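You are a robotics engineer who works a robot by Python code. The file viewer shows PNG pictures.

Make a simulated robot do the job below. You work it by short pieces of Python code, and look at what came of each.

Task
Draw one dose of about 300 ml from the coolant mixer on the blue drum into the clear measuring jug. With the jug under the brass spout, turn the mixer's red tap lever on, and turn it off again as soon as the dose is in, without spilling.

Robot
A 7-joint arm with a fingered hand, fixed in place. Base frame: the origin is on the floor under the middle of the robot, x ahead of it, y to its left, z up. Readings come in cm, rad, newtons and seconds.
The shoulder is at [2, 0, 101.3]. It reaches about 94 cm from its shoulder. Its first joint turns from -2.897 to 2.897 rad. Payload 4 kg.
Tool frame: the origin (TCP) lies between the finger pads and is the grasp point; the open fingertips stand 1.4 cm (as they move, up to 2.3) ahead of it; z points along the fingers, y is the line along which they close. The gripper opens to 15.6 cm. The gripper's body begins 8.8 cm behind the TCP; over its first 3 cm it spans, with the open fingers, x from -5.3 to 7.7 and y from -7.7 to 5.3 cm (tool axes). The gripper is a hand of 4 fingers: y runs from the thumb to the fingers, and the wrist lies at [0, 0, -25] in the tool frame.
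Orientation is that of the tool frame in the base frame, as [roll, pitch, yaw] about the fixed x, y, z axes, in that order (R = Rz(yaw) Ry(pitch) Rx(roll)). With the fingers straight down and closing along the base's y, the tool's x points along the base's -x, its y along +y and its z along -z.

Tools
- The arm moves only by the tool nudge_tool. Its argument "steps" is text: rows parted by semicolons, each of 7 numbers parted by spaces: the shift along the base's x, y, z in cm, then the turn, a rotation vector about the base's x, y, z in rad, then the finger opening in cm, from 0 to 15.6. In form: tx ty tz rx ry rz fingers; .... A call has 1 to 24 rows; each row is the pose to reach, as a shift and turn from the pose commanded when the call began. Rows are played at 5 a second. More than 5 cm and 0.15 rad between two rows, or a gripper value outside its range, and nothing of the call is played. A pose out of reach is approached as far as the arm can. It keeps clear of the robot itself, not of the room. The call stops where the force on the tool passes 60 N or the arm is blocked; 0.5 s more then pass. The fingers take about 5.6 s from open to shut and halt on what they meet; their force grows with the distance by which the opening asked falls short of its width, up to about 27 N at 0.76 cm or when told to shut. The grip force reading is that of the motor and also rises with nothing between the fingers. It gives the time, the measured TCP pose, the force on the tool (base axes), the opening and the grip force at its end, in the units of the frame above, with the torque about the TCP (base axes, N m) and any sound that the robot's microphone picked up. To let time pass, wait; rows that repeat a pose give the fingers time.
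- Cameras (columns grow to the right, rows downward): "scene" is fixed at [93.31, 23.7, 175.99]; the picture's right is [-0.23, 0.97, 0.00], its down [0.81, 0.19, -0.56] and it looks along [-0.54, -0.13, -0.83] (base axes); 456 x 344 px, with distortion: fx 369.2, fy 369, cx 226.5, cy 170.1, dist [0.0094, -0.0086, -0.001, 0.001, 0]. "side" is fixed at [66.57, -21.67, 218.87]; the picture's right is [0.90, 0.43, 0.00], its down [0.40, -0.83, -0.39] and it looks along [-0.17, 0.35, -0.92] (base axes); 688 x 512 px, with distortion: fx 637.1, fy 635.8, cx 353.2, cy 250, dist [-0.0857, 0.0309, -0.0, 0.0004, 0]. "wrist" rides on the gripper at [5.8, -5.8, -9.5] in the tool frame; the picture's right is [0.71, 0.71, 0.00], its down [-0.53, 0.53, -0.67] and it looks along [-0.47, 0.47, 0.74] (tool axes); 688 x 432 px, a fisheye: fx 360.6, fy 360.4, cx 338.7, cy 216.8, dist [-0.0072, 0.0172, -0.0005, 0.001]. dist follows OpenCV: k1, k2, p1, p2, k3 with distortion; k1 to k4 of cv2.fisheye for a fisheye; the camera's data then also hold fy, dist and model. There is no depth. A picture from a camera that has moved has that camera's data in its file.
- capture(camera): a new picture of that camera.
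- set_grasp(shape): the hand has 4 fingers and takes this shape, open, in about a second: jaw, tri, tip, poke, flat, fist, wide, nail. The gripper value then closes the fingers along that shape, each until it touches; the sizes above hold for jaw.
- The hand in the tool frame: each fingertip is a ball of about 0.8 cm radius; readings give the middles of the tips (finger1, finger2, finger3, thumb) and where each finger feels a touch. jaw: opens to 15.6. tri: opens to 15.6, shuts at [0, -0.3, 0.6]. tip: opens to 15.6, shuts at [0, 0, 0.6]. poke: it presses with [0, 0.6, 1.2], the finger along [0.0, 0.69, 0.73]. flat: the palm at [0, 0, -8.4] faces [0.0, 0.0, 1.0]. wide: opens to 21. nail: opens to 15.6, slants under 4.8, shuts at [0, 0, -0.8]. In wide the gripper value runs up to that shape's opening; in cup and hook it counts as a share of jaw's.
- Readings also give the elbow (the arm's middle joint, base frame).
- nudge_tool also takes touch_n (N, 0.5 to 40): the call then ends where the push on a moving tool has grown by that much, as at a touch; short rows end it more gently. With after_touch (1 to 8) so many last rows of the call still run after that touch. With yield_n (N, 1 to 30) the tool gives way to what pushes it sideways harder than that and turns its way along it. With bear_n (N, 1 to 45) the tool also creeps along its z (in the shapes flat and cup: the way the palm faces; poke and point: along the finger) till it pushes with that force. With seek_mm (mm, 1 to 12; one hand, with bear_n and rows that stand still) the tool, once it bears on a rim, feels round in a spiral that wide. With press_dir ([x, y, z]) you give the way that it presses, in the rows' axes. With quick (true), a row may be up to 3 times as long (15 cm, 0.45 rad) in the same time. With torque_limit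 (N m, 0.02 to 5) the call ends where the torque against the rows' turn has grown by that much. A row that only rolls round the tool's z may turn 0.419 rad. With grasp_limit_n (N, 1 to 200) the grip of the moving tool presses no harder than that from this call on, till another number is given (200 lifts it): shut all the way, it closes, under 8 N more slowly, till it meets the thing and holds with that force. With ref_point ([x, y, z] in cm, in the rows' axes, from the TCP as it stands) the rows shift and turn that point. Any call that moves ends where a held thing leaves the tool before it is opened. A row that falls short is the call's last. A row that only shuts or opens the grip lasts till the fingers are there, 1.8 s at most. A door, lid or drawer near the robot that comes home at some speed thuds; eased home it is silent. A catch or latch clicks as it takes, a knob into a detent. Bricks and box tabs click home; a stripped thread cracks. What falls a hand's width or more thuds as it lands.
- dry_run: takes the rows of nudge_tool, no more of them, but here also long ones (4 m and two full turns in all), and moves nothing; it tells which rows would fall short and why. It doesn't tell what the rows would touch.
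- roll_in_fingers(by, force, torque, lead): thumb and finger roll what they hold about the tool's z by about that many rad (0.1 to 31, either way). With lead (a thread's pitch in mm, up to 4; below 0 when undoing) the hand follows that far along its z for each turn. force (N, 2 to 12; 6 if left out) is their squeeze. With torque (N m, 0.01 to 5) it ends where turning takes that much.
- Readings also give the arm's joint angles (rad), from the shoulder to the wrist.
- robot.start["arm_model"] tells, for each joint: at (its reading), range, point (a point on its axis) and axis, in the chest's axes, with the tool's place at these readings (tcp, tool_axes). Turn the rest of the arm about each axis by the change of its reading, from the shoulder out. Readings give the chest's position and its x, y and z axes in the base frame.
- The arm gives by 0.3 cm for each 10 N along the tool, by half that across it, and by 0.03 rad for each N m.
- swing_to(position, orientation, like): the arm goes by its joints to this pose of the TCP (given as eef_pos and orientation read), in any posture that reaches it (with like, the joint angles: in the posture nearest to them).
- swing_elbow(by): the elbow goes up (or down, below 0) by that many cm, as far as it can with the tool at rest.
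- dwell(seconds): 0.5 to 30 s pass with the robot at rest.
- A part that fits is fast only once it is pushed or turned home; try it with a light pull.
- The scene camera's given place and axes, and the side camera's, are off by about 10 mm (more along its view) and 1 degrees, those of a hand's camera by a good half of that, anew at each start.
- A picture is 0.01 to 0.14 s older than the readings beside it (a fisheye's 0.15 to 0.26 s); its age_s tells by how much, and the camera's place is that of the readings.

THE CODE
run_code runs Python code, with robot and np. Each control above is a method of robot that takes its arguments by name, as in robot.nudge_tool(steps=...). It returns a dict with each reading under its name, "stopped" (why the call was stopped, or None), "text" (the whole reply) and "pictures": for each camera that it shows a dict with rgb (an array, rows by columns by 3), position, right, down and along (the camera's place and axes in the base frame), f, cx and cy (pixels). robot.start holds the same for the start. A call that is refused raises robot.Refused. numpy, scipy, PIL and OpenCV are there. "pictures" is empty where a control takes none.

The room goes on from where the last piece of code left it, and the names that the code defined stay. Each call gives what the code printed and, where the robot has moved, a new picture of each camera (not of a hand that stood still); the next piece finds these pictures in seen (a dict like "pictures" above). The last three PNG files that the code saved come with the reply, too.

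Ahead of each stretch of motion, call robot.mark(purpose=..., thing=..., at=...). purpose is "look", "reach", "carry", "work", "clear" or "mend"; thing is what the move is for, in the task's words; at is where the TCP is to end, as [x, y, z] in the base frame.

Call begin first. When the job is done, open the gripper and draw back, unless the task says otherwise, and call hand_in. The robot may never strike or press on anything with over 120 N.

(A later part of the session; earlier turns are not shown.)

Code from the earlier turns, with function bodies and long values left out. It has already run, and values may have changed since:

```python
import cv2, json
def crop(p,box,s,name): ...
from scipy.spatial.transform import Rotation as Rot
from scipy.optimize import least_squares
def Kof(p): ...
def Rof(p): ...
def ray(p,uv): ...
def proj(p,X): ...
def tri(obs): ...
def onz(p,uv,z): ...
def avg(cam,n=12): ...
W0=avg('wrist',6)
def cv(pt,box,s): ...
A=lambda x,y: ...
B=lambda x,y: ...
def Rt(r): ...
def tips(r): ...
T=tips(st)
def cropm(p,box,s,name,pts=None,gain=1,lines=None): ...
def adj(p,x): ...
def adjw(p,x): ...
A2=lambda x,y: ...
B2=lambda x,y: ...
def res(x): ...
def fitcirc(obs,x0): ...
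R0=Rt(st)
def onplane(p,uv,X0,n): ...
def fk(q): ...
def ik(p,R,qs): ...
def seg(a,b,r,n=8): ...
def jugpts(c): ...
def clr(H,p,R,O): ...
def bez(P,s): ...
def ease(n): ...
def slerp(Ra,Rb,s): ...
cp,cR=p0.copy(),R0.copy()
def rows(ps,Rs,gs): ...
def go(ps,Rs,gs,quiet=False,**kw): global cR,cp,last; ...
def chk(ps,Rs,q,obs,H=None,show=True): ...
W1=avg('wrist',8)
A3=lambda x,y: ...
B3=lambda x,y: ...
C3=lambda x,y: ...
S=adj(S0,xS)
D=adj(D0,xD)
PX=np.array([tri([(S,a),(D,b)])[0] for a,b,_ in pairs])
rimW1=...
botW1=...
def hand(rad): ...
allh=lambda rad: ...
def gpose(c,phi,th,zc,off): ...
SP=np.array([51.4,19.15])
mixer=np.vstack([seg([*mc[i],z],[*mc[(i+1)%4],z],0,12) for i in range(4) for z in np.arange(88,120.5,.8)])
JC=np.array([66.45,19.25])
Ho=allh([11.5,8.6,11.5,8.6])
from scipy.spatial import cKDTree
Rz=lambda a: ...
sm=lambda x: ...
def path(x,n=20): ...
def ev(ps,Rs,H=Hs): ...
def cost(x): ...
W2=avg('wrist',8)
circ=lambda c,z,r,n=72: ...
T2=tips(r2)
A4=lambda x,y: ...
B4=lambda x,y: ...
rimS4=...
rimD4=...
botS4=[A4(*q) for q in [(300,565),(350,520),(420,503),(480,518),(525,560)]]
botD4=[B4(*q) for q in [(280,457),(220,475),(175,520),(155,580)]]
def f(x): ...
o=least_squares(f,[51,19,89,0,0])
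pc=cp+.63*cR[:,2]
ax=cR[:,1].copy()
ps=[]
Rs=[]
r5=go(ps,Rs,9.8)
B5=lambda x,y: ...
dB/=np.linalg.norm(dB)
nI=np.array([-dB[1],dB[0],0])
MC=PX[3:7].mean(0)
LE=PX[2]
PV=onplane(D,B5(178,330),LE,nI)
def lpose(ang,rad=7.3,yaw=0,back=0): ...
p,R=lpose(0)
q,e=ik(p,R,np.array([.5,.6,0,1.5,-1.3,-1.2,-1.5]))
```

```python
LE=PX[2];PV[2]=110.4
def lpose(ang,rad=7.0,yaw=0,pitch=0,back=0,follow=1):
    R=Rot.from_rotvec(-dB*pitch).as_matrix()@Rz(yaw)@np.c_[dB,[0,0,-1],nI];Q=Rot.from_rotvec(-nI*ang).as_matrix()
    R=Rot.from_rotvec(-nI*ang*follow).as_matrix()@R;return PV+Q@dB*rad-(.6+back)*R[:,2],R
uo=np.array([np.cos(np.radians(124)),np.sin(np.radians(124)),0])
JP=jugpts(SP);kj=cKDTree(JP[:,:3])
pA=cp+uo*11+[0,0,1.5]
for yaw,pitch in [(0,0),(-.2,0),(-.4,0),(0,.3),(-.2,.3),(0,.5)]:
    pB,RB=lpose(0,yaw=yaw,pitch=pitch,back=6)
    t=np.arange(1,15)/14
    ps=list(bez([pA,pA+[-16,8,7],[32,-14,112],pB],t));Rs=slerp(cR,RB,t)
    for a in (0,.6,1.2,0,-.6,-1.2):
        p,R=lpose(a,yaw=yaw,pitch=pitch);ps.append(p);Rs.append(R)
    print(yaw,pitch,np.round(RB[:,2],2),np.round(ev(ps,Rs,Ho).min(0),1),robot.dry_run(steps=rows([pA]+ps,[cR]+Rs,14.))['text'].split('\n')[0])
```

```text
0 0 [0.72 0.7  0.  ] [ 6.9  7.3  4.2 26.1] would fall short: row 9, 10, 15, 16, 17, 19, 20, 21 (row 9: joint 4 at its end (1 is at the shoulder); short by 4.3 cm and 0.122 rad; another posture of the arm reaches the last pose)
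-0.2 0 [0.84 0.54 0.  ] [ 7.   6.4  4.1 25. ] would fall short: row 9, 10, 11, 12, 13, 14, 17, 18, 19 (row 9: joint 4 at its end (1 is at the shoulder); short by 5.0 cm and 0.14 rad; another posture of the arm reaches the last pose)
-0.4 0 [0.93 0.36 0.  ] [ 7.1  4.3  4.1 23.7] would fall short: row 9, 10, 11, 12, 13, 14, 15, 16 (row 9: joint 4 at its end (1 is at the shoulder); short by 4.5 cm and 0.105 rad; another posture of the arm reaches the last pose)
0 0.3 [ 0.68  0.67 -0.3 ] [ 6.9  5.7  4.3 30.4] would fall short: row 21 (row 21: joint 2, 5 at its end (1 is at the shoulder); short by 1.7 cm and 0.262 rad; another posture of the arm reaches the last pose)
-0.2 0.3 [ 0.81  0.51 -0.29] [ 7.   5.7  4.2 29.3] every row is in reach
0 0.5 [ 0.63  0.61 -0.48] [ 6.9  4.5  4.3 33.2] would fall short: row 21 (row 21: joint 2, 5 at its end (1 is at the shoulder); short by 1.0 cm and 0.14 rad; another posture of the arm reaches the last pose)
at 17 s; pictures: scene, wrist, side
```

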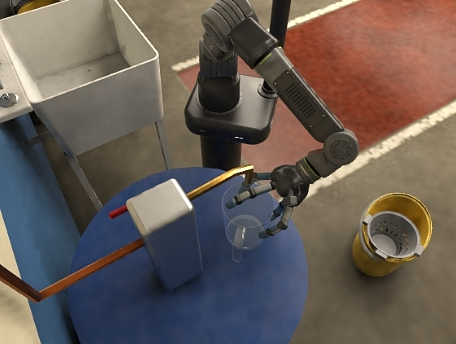

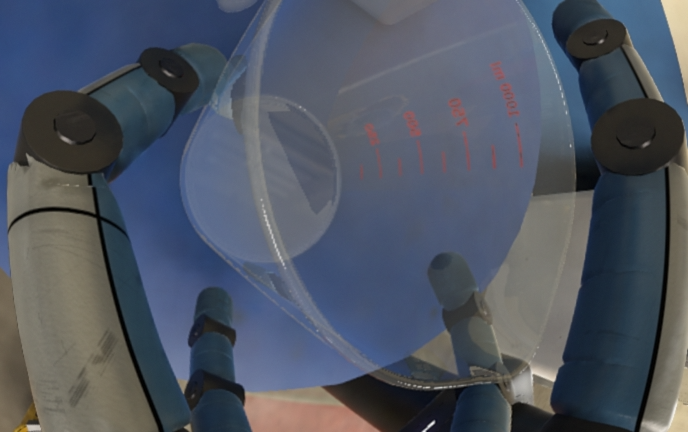

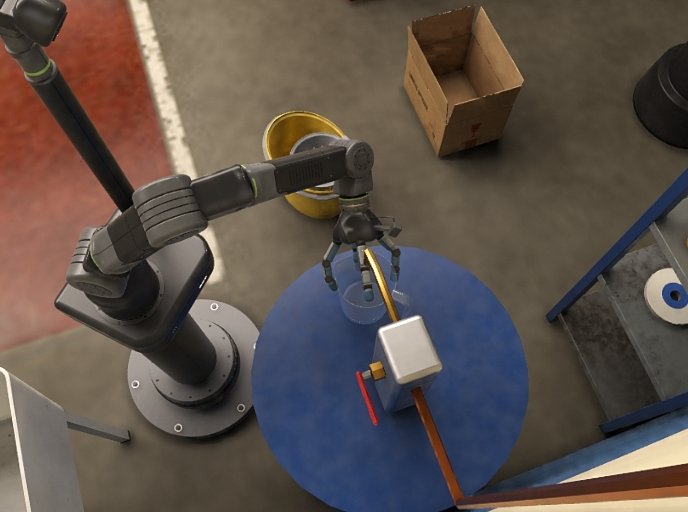

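```python
def lpose(ang,rad=6.0,yaw=0,pitch=.3,back=0,roll=np.pi/4):
    R=Rot.from_rotvec(-dB*pitch).as_matrix()@Rz(yaw)@np.c_[dB,[0,0,-1],nI]@Rz(roll);Q=Rot.from_rotvec(-nI*ang).as_matrix()
    R=Q@R;return PV+Q@dB*rad-(.6+back)*R[:,2],R
HJ=allh([8.6]*4)
pA=cp+uo*9.5+[-.8,-.3,5]
psA=list(bez([cp,cp+uo*6+[0,0,3],pA],ease(7)))
print(np.round(ev(psA,[cR]*7,HJ),1))
for yaw,pitch in [(0,.2),(0,.3),(-.1,.3),(0,.4)]:
    pB,RB=lpose(0,yaw=yaw,pitch=pitch,back=5)
    t=np.arange(1,15)/14
    ps=list(bez([pA,pA+[-13,2,7],[38,-14,116],pB],t));Rs=slerp(cR,RB,t)
    print(np.round(ev(ps,Rs,HJ).min(0),1),round(min(clr(HJ,p,R,mixer) for p,R in zip(ps,Rs)),1),np.round(pB+RB@[5.8,-5.8,-9.5],1))
    for sg in (1,-1):
        L=[lpose(a*sg,yaw=yaw,pitch=pitch) for a in (0,.3,.6,.9,1.2,1.5)]
        print(yaw,pitch,sg,robot.dry_run(steps=rows([pA]+ps+[l[0] for l in L],[cR]+Rs+[l[1] for l in L],14.))['text'].split('\n')[0])
```

```text
[[ 1.7  4.2  2.1 54.3]
 [ 2.5  3.9  2.9 54.8]
 [ 3.4  3.6  4.  55.4]
 [ 4.3  3.7  5.1 56.1]
 [ 5.   4.1  6.  56.6]
 [ 5.3  4.6  6.6 57. ]
 [ 5.5  4.8  6.8 57.1]]
[ 6.4  5.1  8.8 37.2] 7.5 [ 58.4 -20.7 113.4]
0 0.2 1 every row is in reach
0 0.2 -1 would fall short: row 19, 20, 21 (row 19: joint 2, 5 at its end (1 is at the shoulder); short by 0.4 cm and 0.052 rad; another posture of the arm reaches the last pose)
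[ 6.4  4.9  8.8 38.3] 6.8 [ 58.7 -20.5 114.9]
0 0.3 1 every row is in reach
0 0.3 -1 would fall short: row 20, 21 (row 20: joint 2, 5 at its end (1 is at the shoulder); short by 1.5 cm and 0.297 rad; another posture of the arm reaches the last pose)
[ 6.4  4.9  8.8 37.4] 6.1 [ 57.1 -19.9 115.1]
-0.1 0.3 1 every row is in reach
-0.1 0.3 -1 would fall short: row 21 (row 21: joint 2, 5 at its end (1 is at the shoulder); short by 1.2 cm and 0.227 rad; another posture of the arm reaches the last pose)
[ 6.4  4.8  8.8 39.5] 6.0 [ 59.  -20.1 116.3]
0 0.4 1 every row is in reach
0 0.4 -1 would fall short: row 20, 21 (row 20: joint 2, 5 at its end (1 is at the shoulder); short by 1.0 cm and 0.192 rad; another posture of the arm reaches the last pose)
at 17 s; pictures: scene, wrist, side
```

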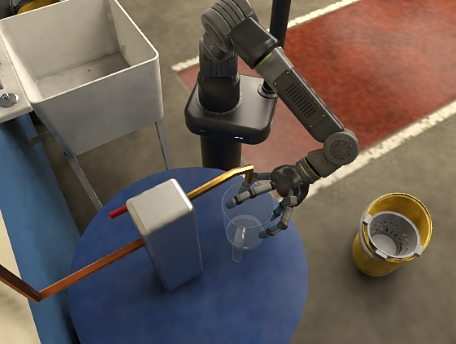

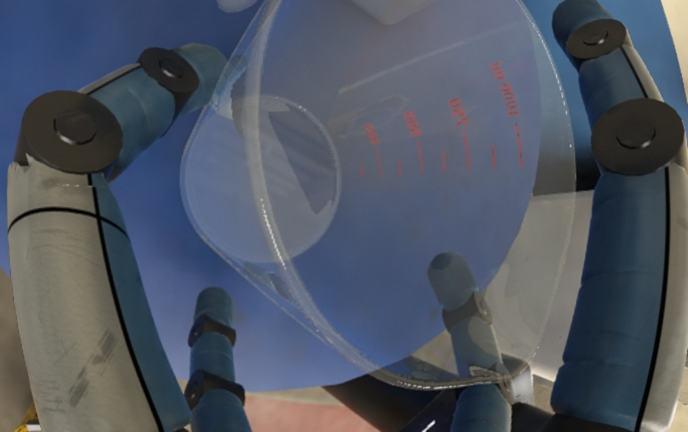

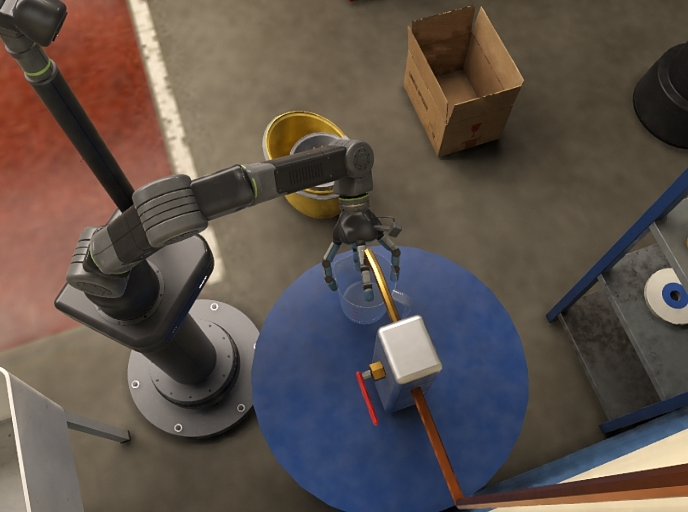

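```python
robot.mark(purpose='clear',thing='clear measuring jug',at=[float(v) for v in pA])
r=robot.set_grasp(shape='jaw');print(r['text'])
if r['grip_width']>14: r6=go(psA,[cR]*7,15.6)
S6=avg('scene',8);D6=avg('side',8);W6=avg('wrist',6)
cropm(S6,(205,155,295,275),9,'a.png',proj(S,np.r_[circ(SP,102.6,5.9,24),circ(SP,88.65,4.73,24),[[*SP,88.65]]]))
cropm(D6,(320,235,420,335),9,'b.png',proj(D,np.r_[circ(SP,102.6,5.9,24),circ(SP,88.65,4.73,24),[[*SP,88.65]]]))
```

```text
t: 18.3
eef_pos: [50.43, 20.8, 97.7]
orientation: [-3.138, -0.872, -0.976]
ft_force: [0.8, -0.3, 0.5]
ft_torque: [-0.04, 0.0, -0.04]
grip_width: 15.28
grip_force: 0.1
shape: jaw
fingertips: [[8.64, 0.05, 0.58], [0.03, 8.49, 0.58], [-8.63, 0.05, 0.58], [0.01, -8.42, 0.71]]
joint angles: [-0.281, 0.586, 0.661, 1.581, 1.984, -1.578, 0.628]
elbow: [20.94, 8.14, 126.82]
chest position: [0.02, 0.1, 101.3]
chest axes: [[1.0, 0.0, 0.0], [0.0, 1.0, 0.0], [0.0, 0.0, 1.0]]
t: 20.2
eef_pos: [44.24, 28.31, 102.64]
orientation: [-3.138, -0.872, -0.976]
ft_force: [0.5, 0.0, -0.2]
ft_torque: [-0.03, 0.01, 0.0]
grip_width: 15.49
grip_force: 0.1
shape: jaw
fingertips: [[8.57, 0.04, 0.6], [0.01, 8.59, 0.62], [-8.63, 0.05, 0.58], [0.01, -8.49, 0.59]]
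joint angles: [-0.459, 0.595, 0.71, 1.436, 2.046, -1.791, 0.646]
elbow: [19.4, 11.39, 126.76]
joints allow a turn about the tool's z of: [2.443, -3.665]
chest position: [0.02, 0.1, 101.3]
chest axes: [[1.0, 0.0, 0.0], [0.0, 1.0, 0.0], [0.0, 0.0, 1.0]]
at 20 s; pictures: scene, wrist, side, a.png, b.png
```

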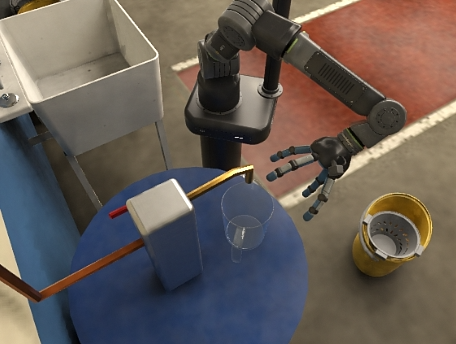

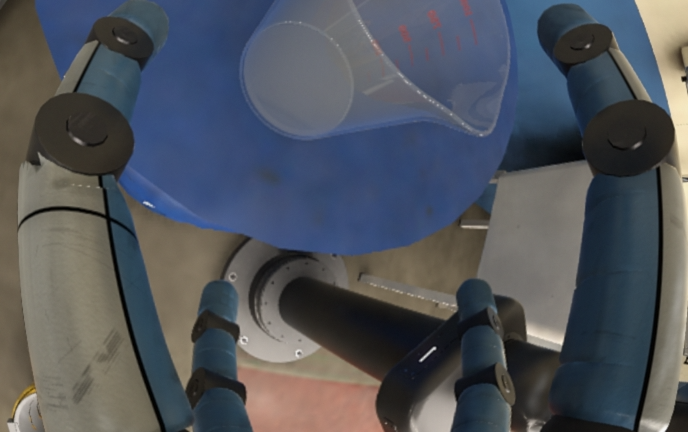

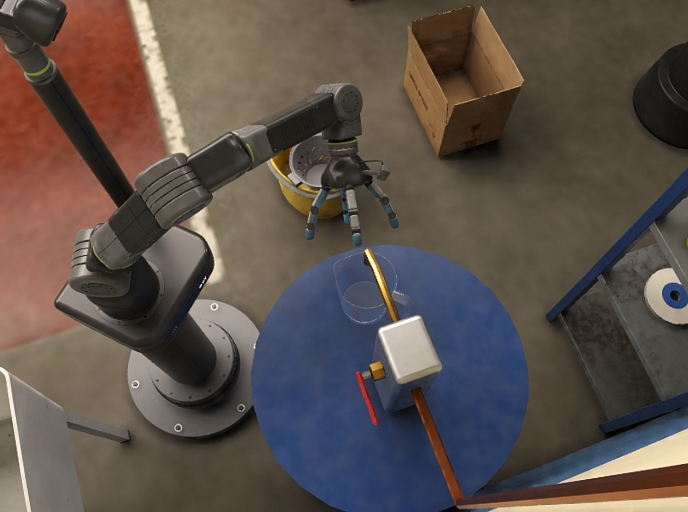

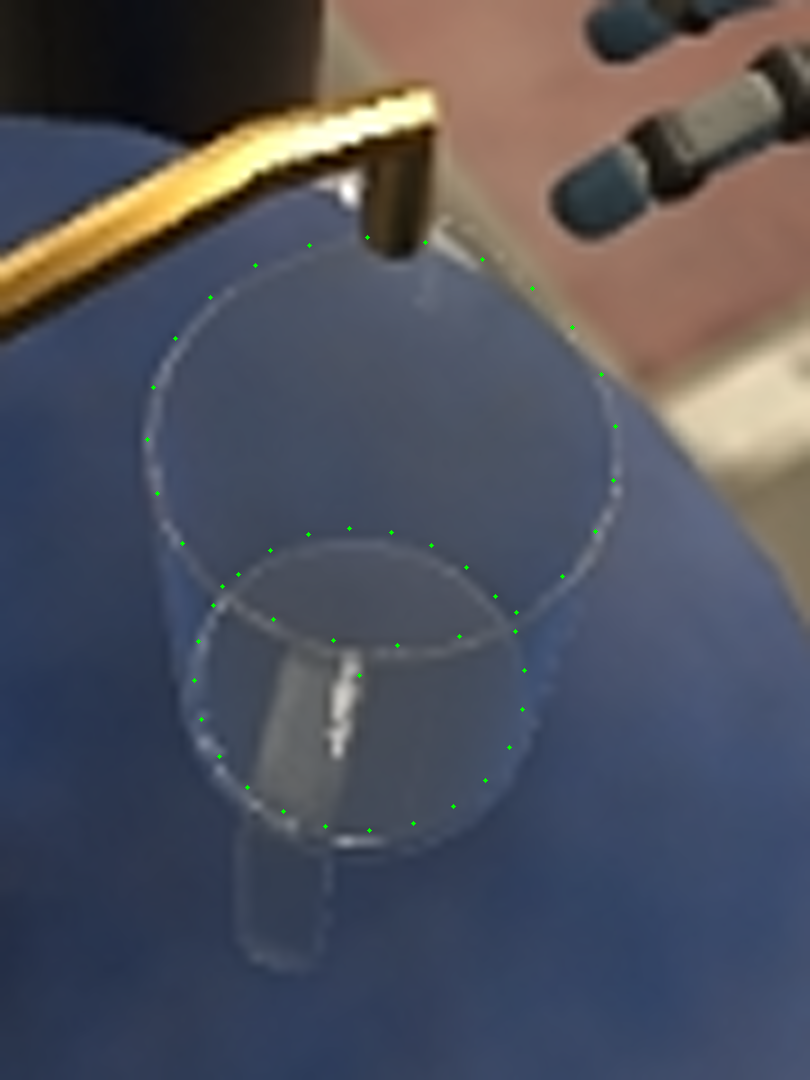

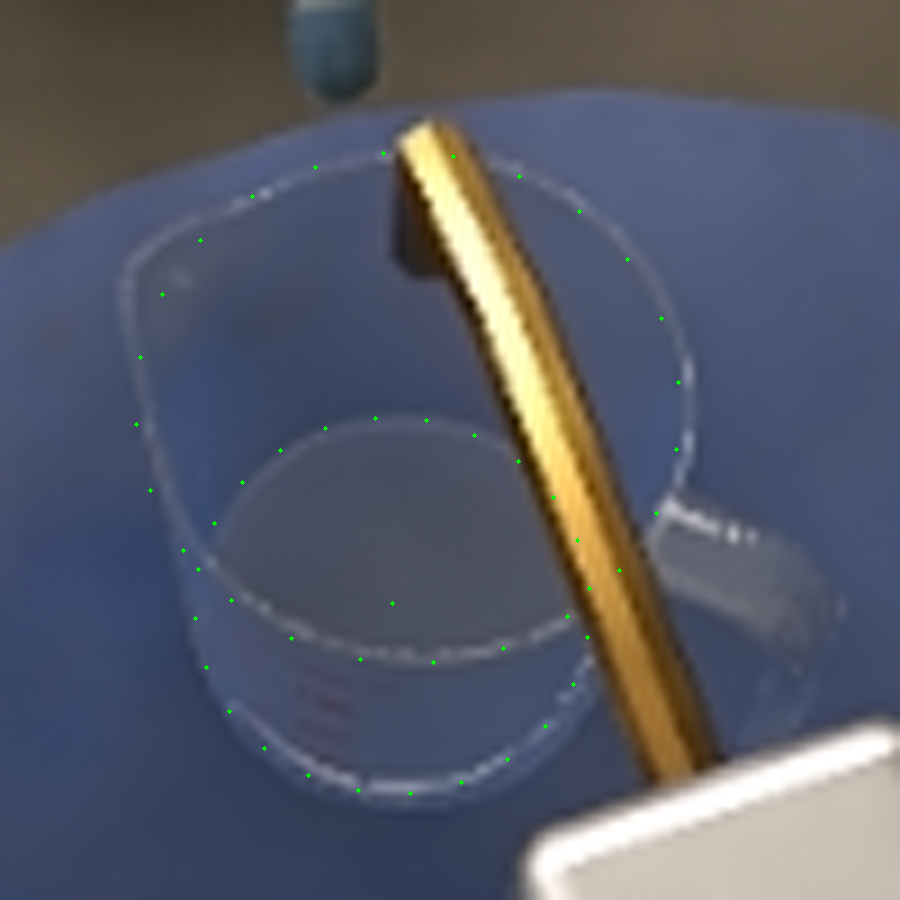

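```python
def trap(n,a=4):
    v=np.minimum(1,np.minimum(np.arange(1,n+1),np.arange(n,0,-1))/a);return np.cumsum(v)/v.sum()
def arclen(Pc,s):
    t=np.linspace(0,1,400);X=bez(Pc,t);L=np.r_[0,np.cumsum(np.linalg.norm(np.diff(X,axis=0),axis=1))];return np.interp(s*L[-1],L,t)
YAW,PIT=-.1,.25
pB,RB=lpose(0,yaw=YAW,pitch=PIT,back=5)
Pc=[cp,cp+[-13,2,7],[38,-14,116],pB]
t=arclen(Pc,trap(24));ps=list(bez(Pc,t));Rs=slerp(cR,RB,t)
print(np.round(ev(ps,Rs,HJ).min(0),1),max(Rot.from_matrix(a@b.T).magnitude() for a,b in zip(Rs[1:],Rs)),np.linalg.norm(np.diff(ps,axis=0),axis=1).max())
gs=np.linspace(15.6,6,24)
tx=robot.dry_run(steps=rows(ps,Rs,gs))['text'];print(tx)
if 'every row' in tx:
    robot.mark(purpose='reach',thing='red tap lever',at=[float(v) for v in lpose(0,yaw=YAW,pitch=PIT)[0]])
    r7=go(ps,Rs,gs)
```

```text
[ 5.7  4.9  7.2 36.8] 0.12524657868750874 2.607163911966289
every row is in reach
fingertips at the last pose, as now bent (base frame): [[62.1, -13.4, 105.8], [54.5, -3.9, 105.6], [56.7, -1.8, 117.3], [64.2, -11.2, 117.6]]
t: 25.4
eef_pos: [58.98, -7.87, 111.62]
orientation: [-1.907, 0.733, -1.131]
ft_force: [-1.2, -0.2, -0.7]
ft_torque: [0.0, -0.02, 0.03]
grip_width: 5.78
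grip_force: 0.1
shape: jaw
fingertips: [[3.36, -0.01, 0.57], [0.03, 3.44, 0.57], [-3.35, -0.05, 0.69], [-0.02, -3.73, 0.54]]
joint angles: [-1.564, -1.349, -1.286, 1.857, 2.501, -0.555, 0.122]
elbow: [5.39, -31.74, 109.2]
joints allow a turn about the tool's z of: [3.142, -3.142]
chest position: [0.02, 0.1, 101.3]
chest axes: [[1.0, 0.0, 0.0], [0.0, 1.0, 0.0], [0.0, 0.0, 1.0]]
at 25 s; pictures: scene, wrist, side
```

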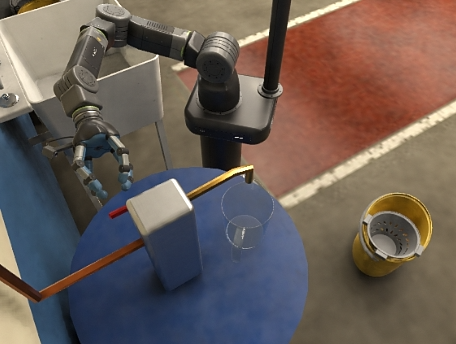

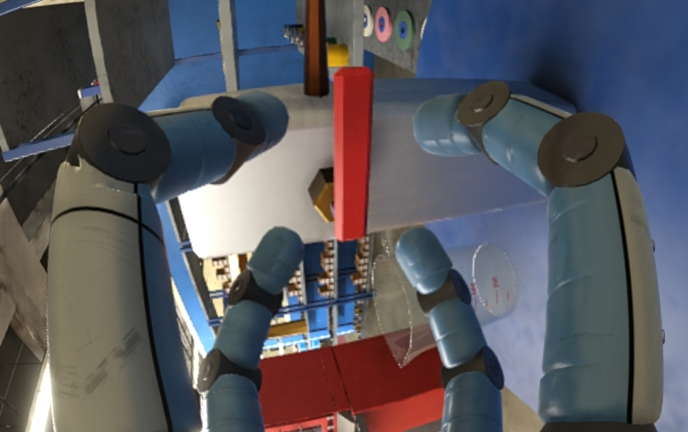

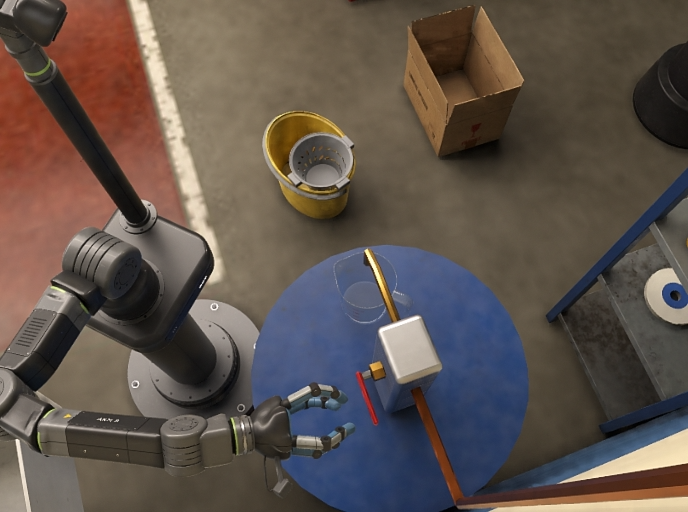

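```python
S7=avg('scene',12);D7=avg('side',12);W7=avg('wrist',8);T7=tips(r7);print(T7)
cropm(W7,(230,40,540,380),4,'a.png',proj(W7,np.r_[T7,[PV,PV+dB*8.2,PV+dB*6]]))
cropm(D7,(290,350,410,460),9,'b.png',proj(D,T7))
cropm(S7,(65,145,165,235),10,'c.png',proj(S,T7))
print('sink corner',tri([(S,(158,56)),(D,(5,371))]),tri([(S,(162,121)),(D,(67,420))]))
```

```text
[[ 60.48212066  -9.79079747 109.23908198]
 [ 57.47082533  -6.06433431 109.04679903]
 [ 58.47293977  -5.22370823 113.72739883]
 [ 61.50071562  -9.13956657 114.11781774]]
sink corner (array([-11.91742824, -27.0907644 ,  86.06912088]), [array([-1. ,  0.6]), array([-0.5, -1.9])]) (array([-10.97960572, -31.56108635,  49.42439554]), [array([-2.5,  1.6]), array([-1.3, -4.8])])
at 25 s; pictures: a.png, b.png, c.png
```

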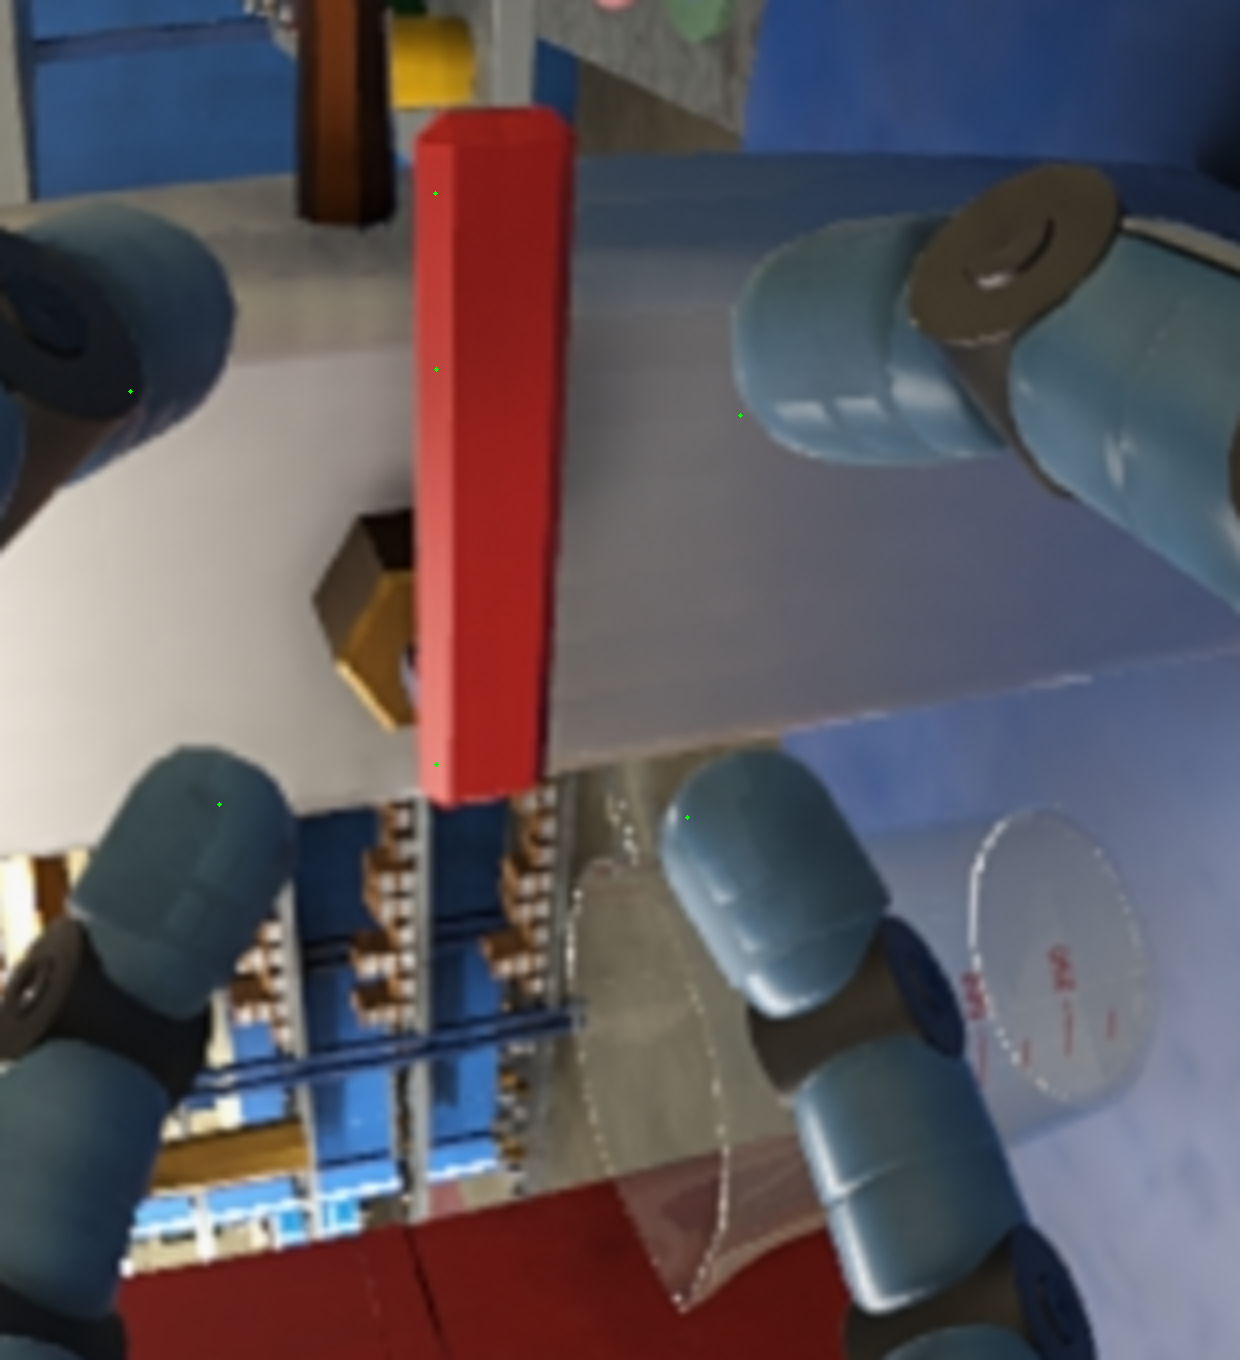

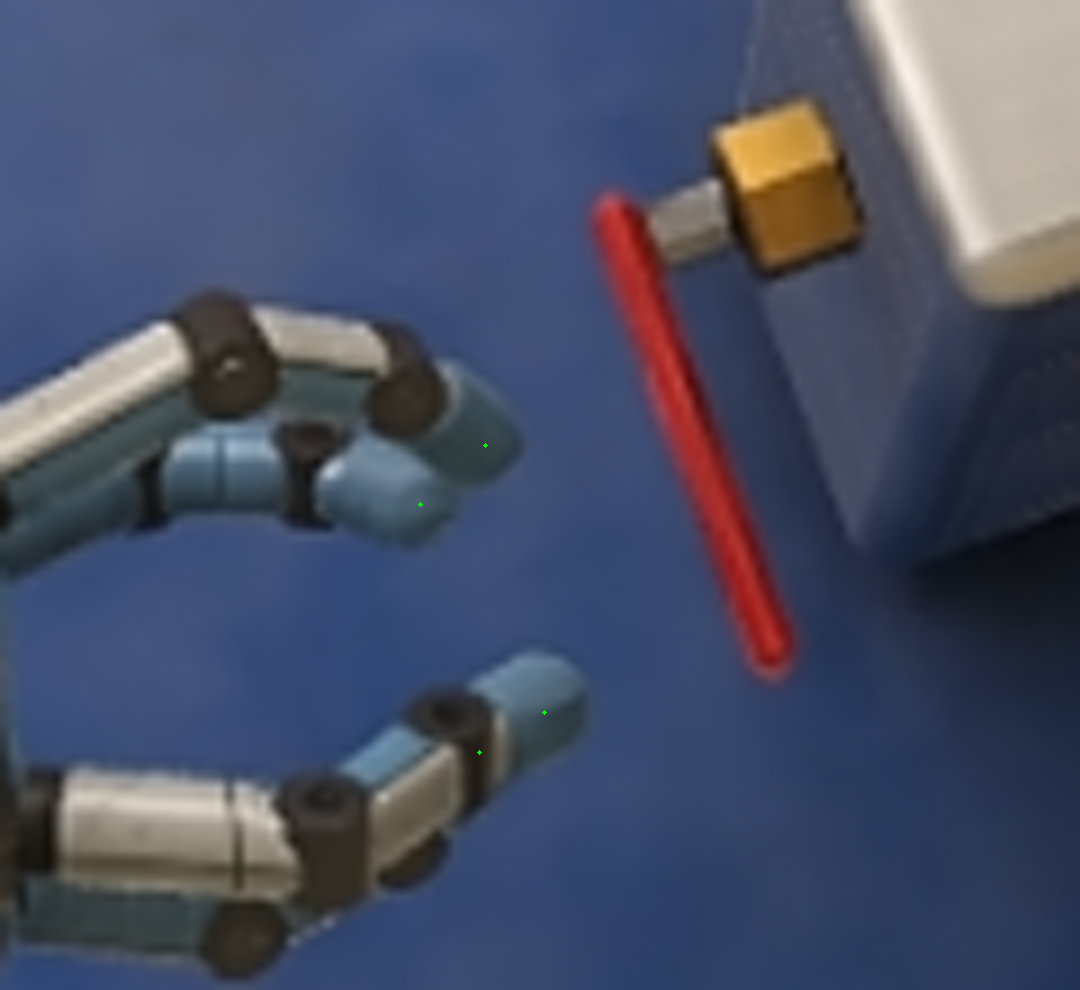

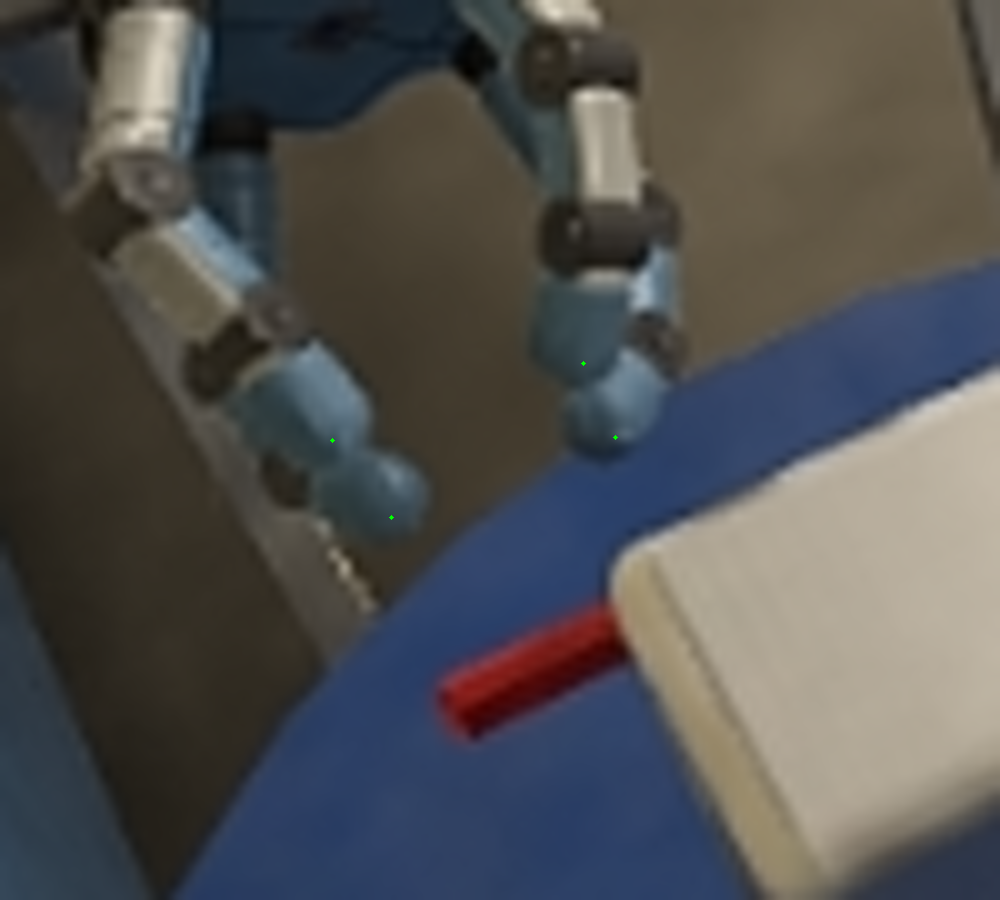

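```python
C7=lambda x,y: cv((x,y),(230,40),4); B7=lambda x,y: cv((x,y),(290,350),9); A7=lambda x,y: cv((x,y),(65,145),10); C2=lambda x,y: cv((x,y),(170,0),3)
for i,a,b in [(1,(608,418),(413,505)),(2,(578,335),(478,438)),(3,(325,415),(541,697))]:
    print(i,np.round(tri([(S,A7(*a)),(D,B7(*b))])[0]-T7[i],2))
A6=lambda x,y: cv((x,y),(205,155),9); B6=lambda x,y: cv((x,y),(320,235),9)
rimS6=[A6(*q) for q in [(220,298),(172,350),(150,440),(170,530),(225,597),(290,637),(395,655),(470,640),(540,605),(600,540),(617,485),(612,420)]]
rimD6=[B6(*q) for q in [(350,158),(500,163),(580,202),(645,270),(688,375),(686,445),(560,622),(480,652),(410,655),(300,637),(210,562),(165,480)]]
botS6=[A6(*q) for q in [(225,600),(280,558),(355,541),(430,557),(495,610),(200,660)]]
botD6=[B6(*q) for q in [(220,540),(260,475),(330,430),(400,417),(480,432),(515,452)]]
rim6=fitcirc([(S,rimS6),(D,rimD6)],[52,20,102,6]);bot6=fitcirc([(S,botS6),(D,botD6)],[52,20,88,5]);print(rim6,bot6)
JF=(rim6[0][:2]+bot6[0][:2])/2
rimW2=[C2(*q) for q in [(1085,15),(1160,160),(1204,310),(1222,480),(1205,680),(1150,890),(1065,1055),(290,30),(215,200),(200,440),(225,660),(300,860),(440,1040)]]
botW2=[C2(*q) for q in [(230,262),(305,247),(415,276),(490,350),(535,466),(515,600),(440,700),(330,738),(200,715),(100,610),(72,490),(100,370)]]
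rimW7=[C7(*q) for q in [(578,890),(570,960),(578,1060),(595,1130),(700,1005),(718,1090),(726,1150)]]
botW7=[C7(*q) for q in [(1000,822),(978,870),(973,940),(990,1010),(1015,1055),(1065,1097),(1100,850),(1130,915),(1138,960)]]
tipsW=[(W7,T7[0],C7(848,338)),(W7,T7[1],C7(748,836)),(W7,T7[2],C7(207,832)),(W7,T7[3],C7(120,322)),(W2,T2[1],C2(915,890)),(W2,T2[2],C2(52,1038)),
       (W0,T[0],(564,31)),(W0,T[1],(475,296)),(W0,T[2],(220,297)),(W0,T[3],(141,26))]
farW=[(W0,PX[10],cv((172,403),(420,0),8)),(W0,PX[11],cv((525,620),(420,0),8))]
def cres(p,uvs,c,z,r):
    P=proj(p,circ(c,z,r,1500));return cKDTree(P).query(np.array(uvs))[0]
def resw(x):
    r=list(x[:3]/.5)+list(x[3:6]/.008)+list(x[6:15]/.3)+list((x[15:18]-[4.73,5.88,13.95])/[.06,.06,.15])
    for p,X,uv in tipsW: r+=list((proj(adjw(p,x),X)-uv)/4)
    for p,X,uv in farW: r+=list((proj(adjw(p,x),X)-uv)/3)
    for k,(p,ri,bo,c) in enumerate([(W1,rimW1,botW1,JC),(W2,rimW2,botW2,JC),(W7,rimW7,botW7,JF)]):
        d=x[6+3*k:9+3*k];q=adjw(p,x)
        r+=list(cres(q,ri,c+d[:2],88.65+x[17]+d[2],x[16])/1.)+list(cres(q,bo,c+d[:2],88.65+d[2],x[15])/1.)
    return np.array(r)
sw=least_squares(resw,np.r_[np.zeros(15),4.73,5.88,13.95],x_scale=np.r_[1,1,1,.02,.02,.02,np.ones(12)],diff_step=None);xW=sw.x[:6];print(np.round(sw.x,3),np.round(sw.fun,1))
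Wc=adjw(W7,xW)
for n,w,d in [('end outer face',(497,128),(770,668)),('front outer',(490,800),(603,208))]:
    print(n,*tri([(Wc,C7(*w)),(D,B7(*d))]))
print('end 3 cams',*tri([(Wc,C7(495,125)),(D,B7(773,668)),(S,A7(455,712))]))
# mark heights
q=adjw(W2,xW);c=JC+sw.x[9:11];z0=88.65+sw.x[11];rb,rr,H=sw.x[15:18]
from scipy.optimize import brentq
mk=[]
for ml,u in zip(range(125,1001,125),[177,286,402,528,659,800,953,1113]):
    d=ray(q,cv((u,670),(340,50),6))
    g=lambda t:(lambda X:np.hypot(*(X[:2]-c))-(rb+.1+(rr-rb)*(X[2]-z0)/H))(q['position']+d*t)
    X=q['position']+d*brentq(g,13,40);h=X[2]-z0;mk.append(h)
    r1_=rb-.08;r2_=r1_+(rr-rb)*h/H
    print(ml,round(h,2),round(np.pi*h/3*(r1_**2+r1_*r2_+r2_**2)),round(np.degrees(np.arctan2(*(X[:2]-c)[::-1]))))
```

```text
1 [-0.1  -0.12  0.53]
2 [-0.15 -0.03  0.75]
3 [-0.09  0.1   0.86]
(array([ 51.66,  19.27, 102.69,   5.87]), np.float64(0.059)) (array([51.69, 19.3 , 88.4 ,  4.77]), np.float64(0.046))
[-4.8800e-01  1.0300e-01  9.7400e-01  2.0000e-03 -9.0000e-03 -8.0000e-03
  1.5600e-01  7.3000e-02 -2.1700e-01 -8.2000e-02  1.2000e-02 -1.6900e-01
  2.4000e-01 -1.7500e-01  9.2000e-02  4.7110e+00  5.8990e+00  1.3945e+01] [-1.   0.2  1.9  0.3 -1.2 -0.9  0.5  0.2 -0.7 -0.3  0.  -0.6  0.8 -0.6
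  0.3 -0.3  0.3 -0.  -2.3  2.2 -0.5 -1.7  2.1 -2.1  2.   1.6 -0.6 -0.7
 -1.1 -0.4  1.1  0.2  0.3 -0.4  0.2  0.  -1.8 -0.1 -0.2 -1.3 -0.7 -1.2
  1.2  0.1  0.9  0.4  0.6  0.   0.2  1.2  0.3  1.2  0.5  0.5  0.5  0.2
  0.3  0.5  0.7  1.   0.1  0.8  0.7  0.4  0.2  3.1  3.2  3.2  3.1  2.2
  3.7 11.5  1.6  2.9  0.4  1.   0.4  3.9  1.4  2.1  2.1  0.4  0.2  0.8
  0.6  2.9  1.9  1.1  0.1  2.   0.3  0.   1.   1.1  0.2  0.4  0.1  0.3
  1.2  0.7  0.6  0.9  0.6  0.4  0.4  1.1]
end outer face [ 64.87580253  -6.22758387 110.04854882] [array([-0.1,  2.5]), array([0.4, 0.6])]
front outer [ 58.38412815   0.38263301 109.95915439] [array([0.1, 1.9]), array([0.5, 0.4])]
end 3 cams [ 64.87779169  -6.24116114 110.10940203] [array([-0.9,  3.1]), array([0. , 0.6]), array([-0.1,  0.4])]
125 1.85 129 -108
250 3.4 243 -108
375 4.87 358 -109
500 6.31 476 -109
625 7.66 592 -109
750 8.98 710 -110
875 10.29 833 -110
1000 11.55 956 -110
at 25 s; pictures: none, as the robot has not moved
```

```python
PV=np.array([59.15,-.22,110.1])
pL,RL=lpose(0,yaw=YAW,pitch=PIT,back=-.15)
k=ease(6);ps=[cp+(pL-cp)*a for a in k]+[pL]
r8=go(ps,[RL]*7,[5.8,5.5,5.2,4.9,4.6,4.2,1.0],grasp_limit_n=20)
W8=avg('wrist',6);D8=avg('side',6)
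cropm(W8,(220,0,560,380),3,'a.png')
cropm(D8,(300,340,420,450),8,'b.png')
```

```text
t: 28.3
eef_pos: [62.86, -4.81, 110.21]
orientation: [-1.904, 0.729, -1.132]
ft_force: [1.7, -0.7, 2.1]
ft_torque: [-0.05, -0.09, -0.07]
grip_width: 3.02
grip_force: 20.1
shape: jaw
fingertips: [[1.79, 0.31, 0.33], [0.27, 1.86, 0.36], [-1.5, -0.4, 0.24], [0.0, -1.86, 0.43]]
touch: [[1.42, 0.0, 0.5], [0.02, 1.48, 0.31], [-1.05, -0.03, 0.29], [0.28, -1.51, 0.57]]
joint angles: [-1.693, -1.321, -1.36, 1.805, 2.461, -0.468, 0.148]
elbow: [9.45, -30.63, 110.3]
joints allow a turn about the tool's z of: [3.142, -3.316]
chest position: [0.02, 0.1, 101.3]
chest axes: [[1.0, 0.0, 0.0], [0.0, 1.0, 0.0], [0.0, 0.0, 1.0]]
at 28 s; pictures: scene, wrist, side, a.png, b.png
```

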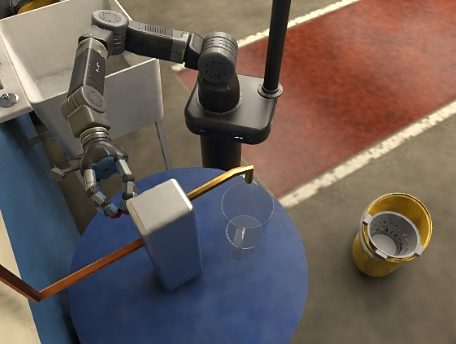

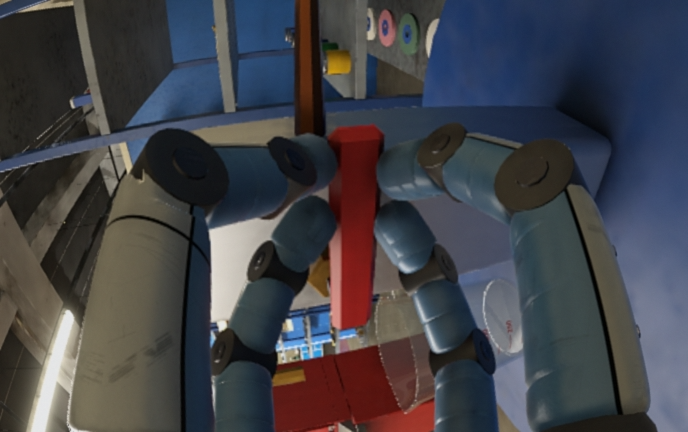

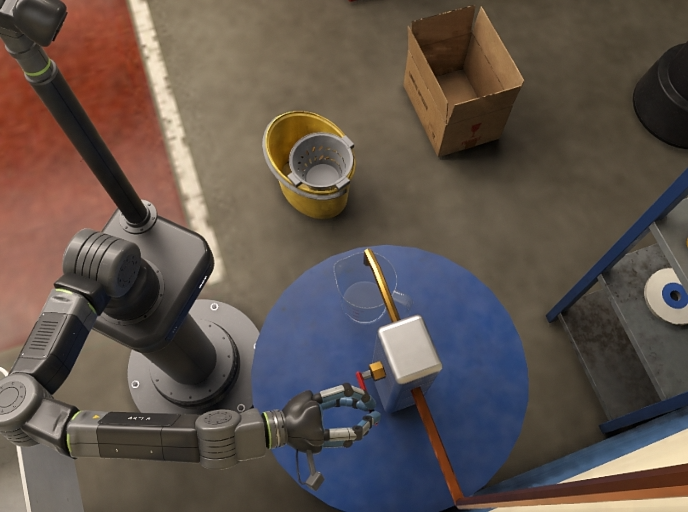

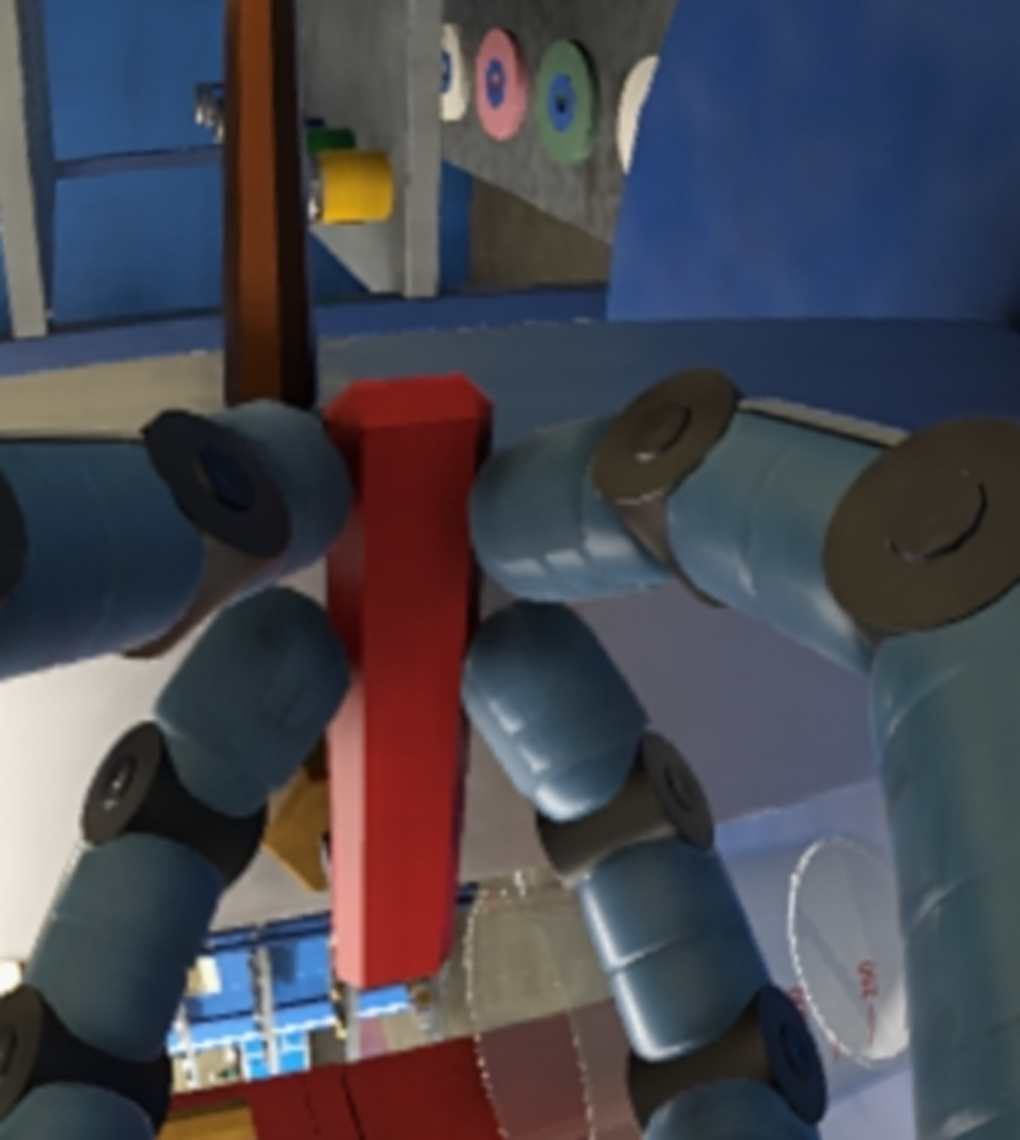

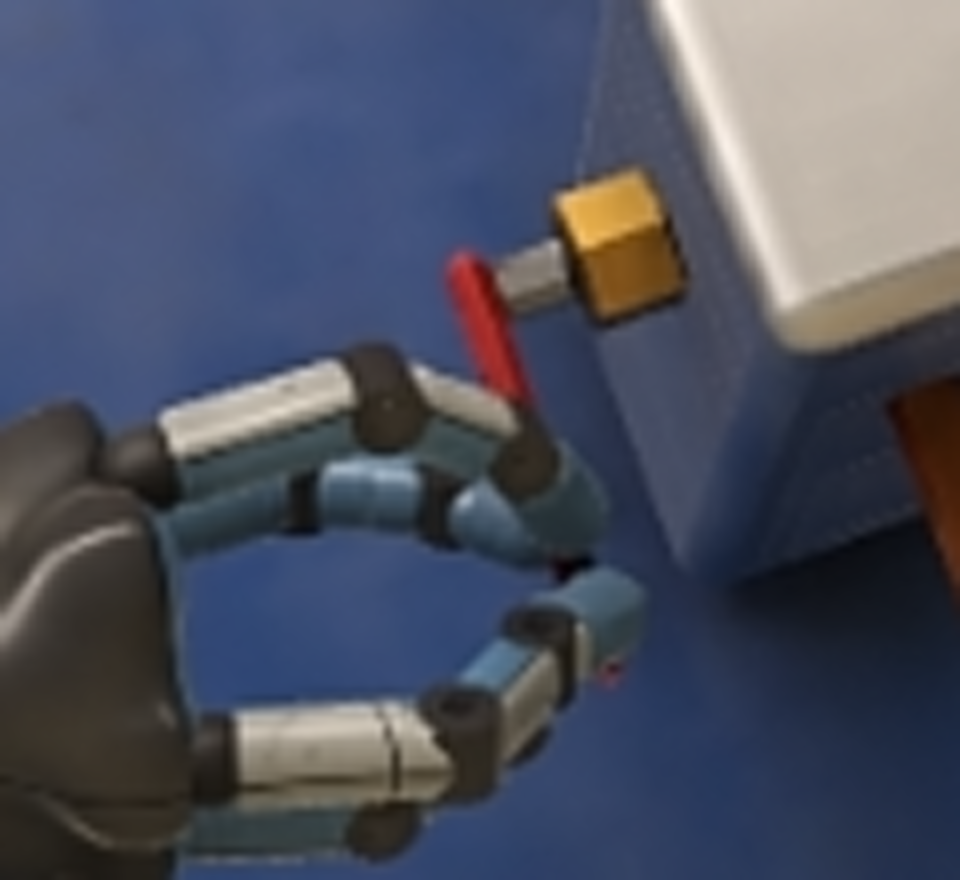

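```python
import time
SE=avg('scene',16);DE=avg('side',16);WE=avg('wrist',10)
Z0=88.6;RB_=4.72;TP=(5.88-4.72)/13.95
vol=lambda h:np.pi*h/3*(4.66**2+4.66*(4.66+TP*h)+(4.66+TP*h)**2)
HS=np.arange(-1,9,.05)
def arcgrid(p,angs,hs=HS):
    a=np.radians(angs);r=RB_+TP*hs
    X=np.stack([JF[0]+r[:,None]*np.cos(a),JF[1]+r[:,None]*np.sin(a),np.repeat((Z0+hs)[:,None],len(a),1)],-1)
    return proj(p,X.reshape(-1,3)).reshape(len(hs),len(a),2).astype(np.float32)
G={'scene':arcgrid(S,np.r_[np.arange(146,172,2),np.arange(202,228,2)]),'side':arcgrid(D,np.arange(122,160,2))}
REF={'scene':SE['rgbf'].astype(np.float32),'side':DE['rgbf'].astype(np.float32)}
BG={'scene':(slice(270,330),slice(215,290)),'side':(slice(290,370),slice(280,325))}
def prof(cam,rgb):
    a=rgb.astype(np.float32);a=a*(REF[cam][BG[cam]].mean((0,1))/a[BG[cam]].mean((0,1)))
    return cv2.remap(a-REF[cam],G[cam][...,0],G[cam][...,1],cv2.INTER_LINEAR).mean(1)
for cam in G:
    e=cv2.remap(REF[cam],G[cam][...,0],G[cam][...,1],cv2.INTER_LINEAR).mean(1);print(cam,np.round(e[:44:4,0]))
    t0=time.time();r=robot.capture(camera=cam);print(list(r.keys()),time.time()-t0,np.abs(prof(cam,r['pictures'][cam]['rgb'])).max())
print([(v,round(brentq(lambda h:vol(h)-v,0,14),2)) for v in (125,250,300,375,500,1000)])
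arc=lambda a:lpose(a,yaw=YAW,pitch=PIT,back=-.15)
def wcam(p,R):
    q=dict(W0);M=Rof(W0)@R0@R.T;q['right'],q['down'],q['along']=M;q['position']=p+R@[5.8,-5.8,-9.5];return adjw(q,xW)
M300=np.r_[JF+5.1*np.array([np.cos(-1.85),np.sin(-1.85)]),Z0+4.1]
for a in np.arange(0,1.3,.15): print(round(a,2),np.round(proj(wcam(*arc(a)),M300)))
for sg in(1,-1):
    L=[arc(sg*a) for a in np.arange(.1,1.55,.1)];print(robot.dry_run(steps=rows([l[0] for l in L],[l[1] for l in L],1.))['text'])
```

```text
scene [93. 94. 96. 97. 95. 90. 84. 81. 79. 79. 79.]
['stopped', 'text', 'taken', 'pictures'] 0.2138831615447998 0.3777669
side [ 96.  97.  99. 100. 100.  97.  92.  86.  81.  78.  77.]
['stopped', 'text', 'taken', 'pictures'] 0.4094674587249756 0.5771827
[(125, 1.78), (250, 3.45), (300, 4.09), (375, 5.03), (500, 6.54), (1000, 11.94)]
0.0 [502. 345.]
0.15 [473. 365.]
0.3 [443. 384.]
0.45 [412. 399.]
0.6 [380. 412.]
0.75 [347. 422.]
0.9 [312. 430.]
1.05 [277. 435.]
1.2 [242. 436.]
every row is in reach
fingertips at the last pose, as now bent (base frame): [[59.9, -2.0, 117.0], [60.1, -1.8, 114.8], [58.5, 0.6, 115.3], [58.6, 0.4, 117.4]]
would fall short: row 14, 15 (row 14: joint 2, 5 at its end (1 is at the shoulder); short by 0.6 cm and 0.105 rad; another posture of the arm reaches the last pose)
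fingertips at the last pose, as now bent (base frame): [[58.0, -0.1, 102.9], [58.0, 0.4, 105.1], [60.4, -1.4, 105.0], [60.4, -1.4, 102.9]]
at 28 s; pictures: scene, wrist, side
```

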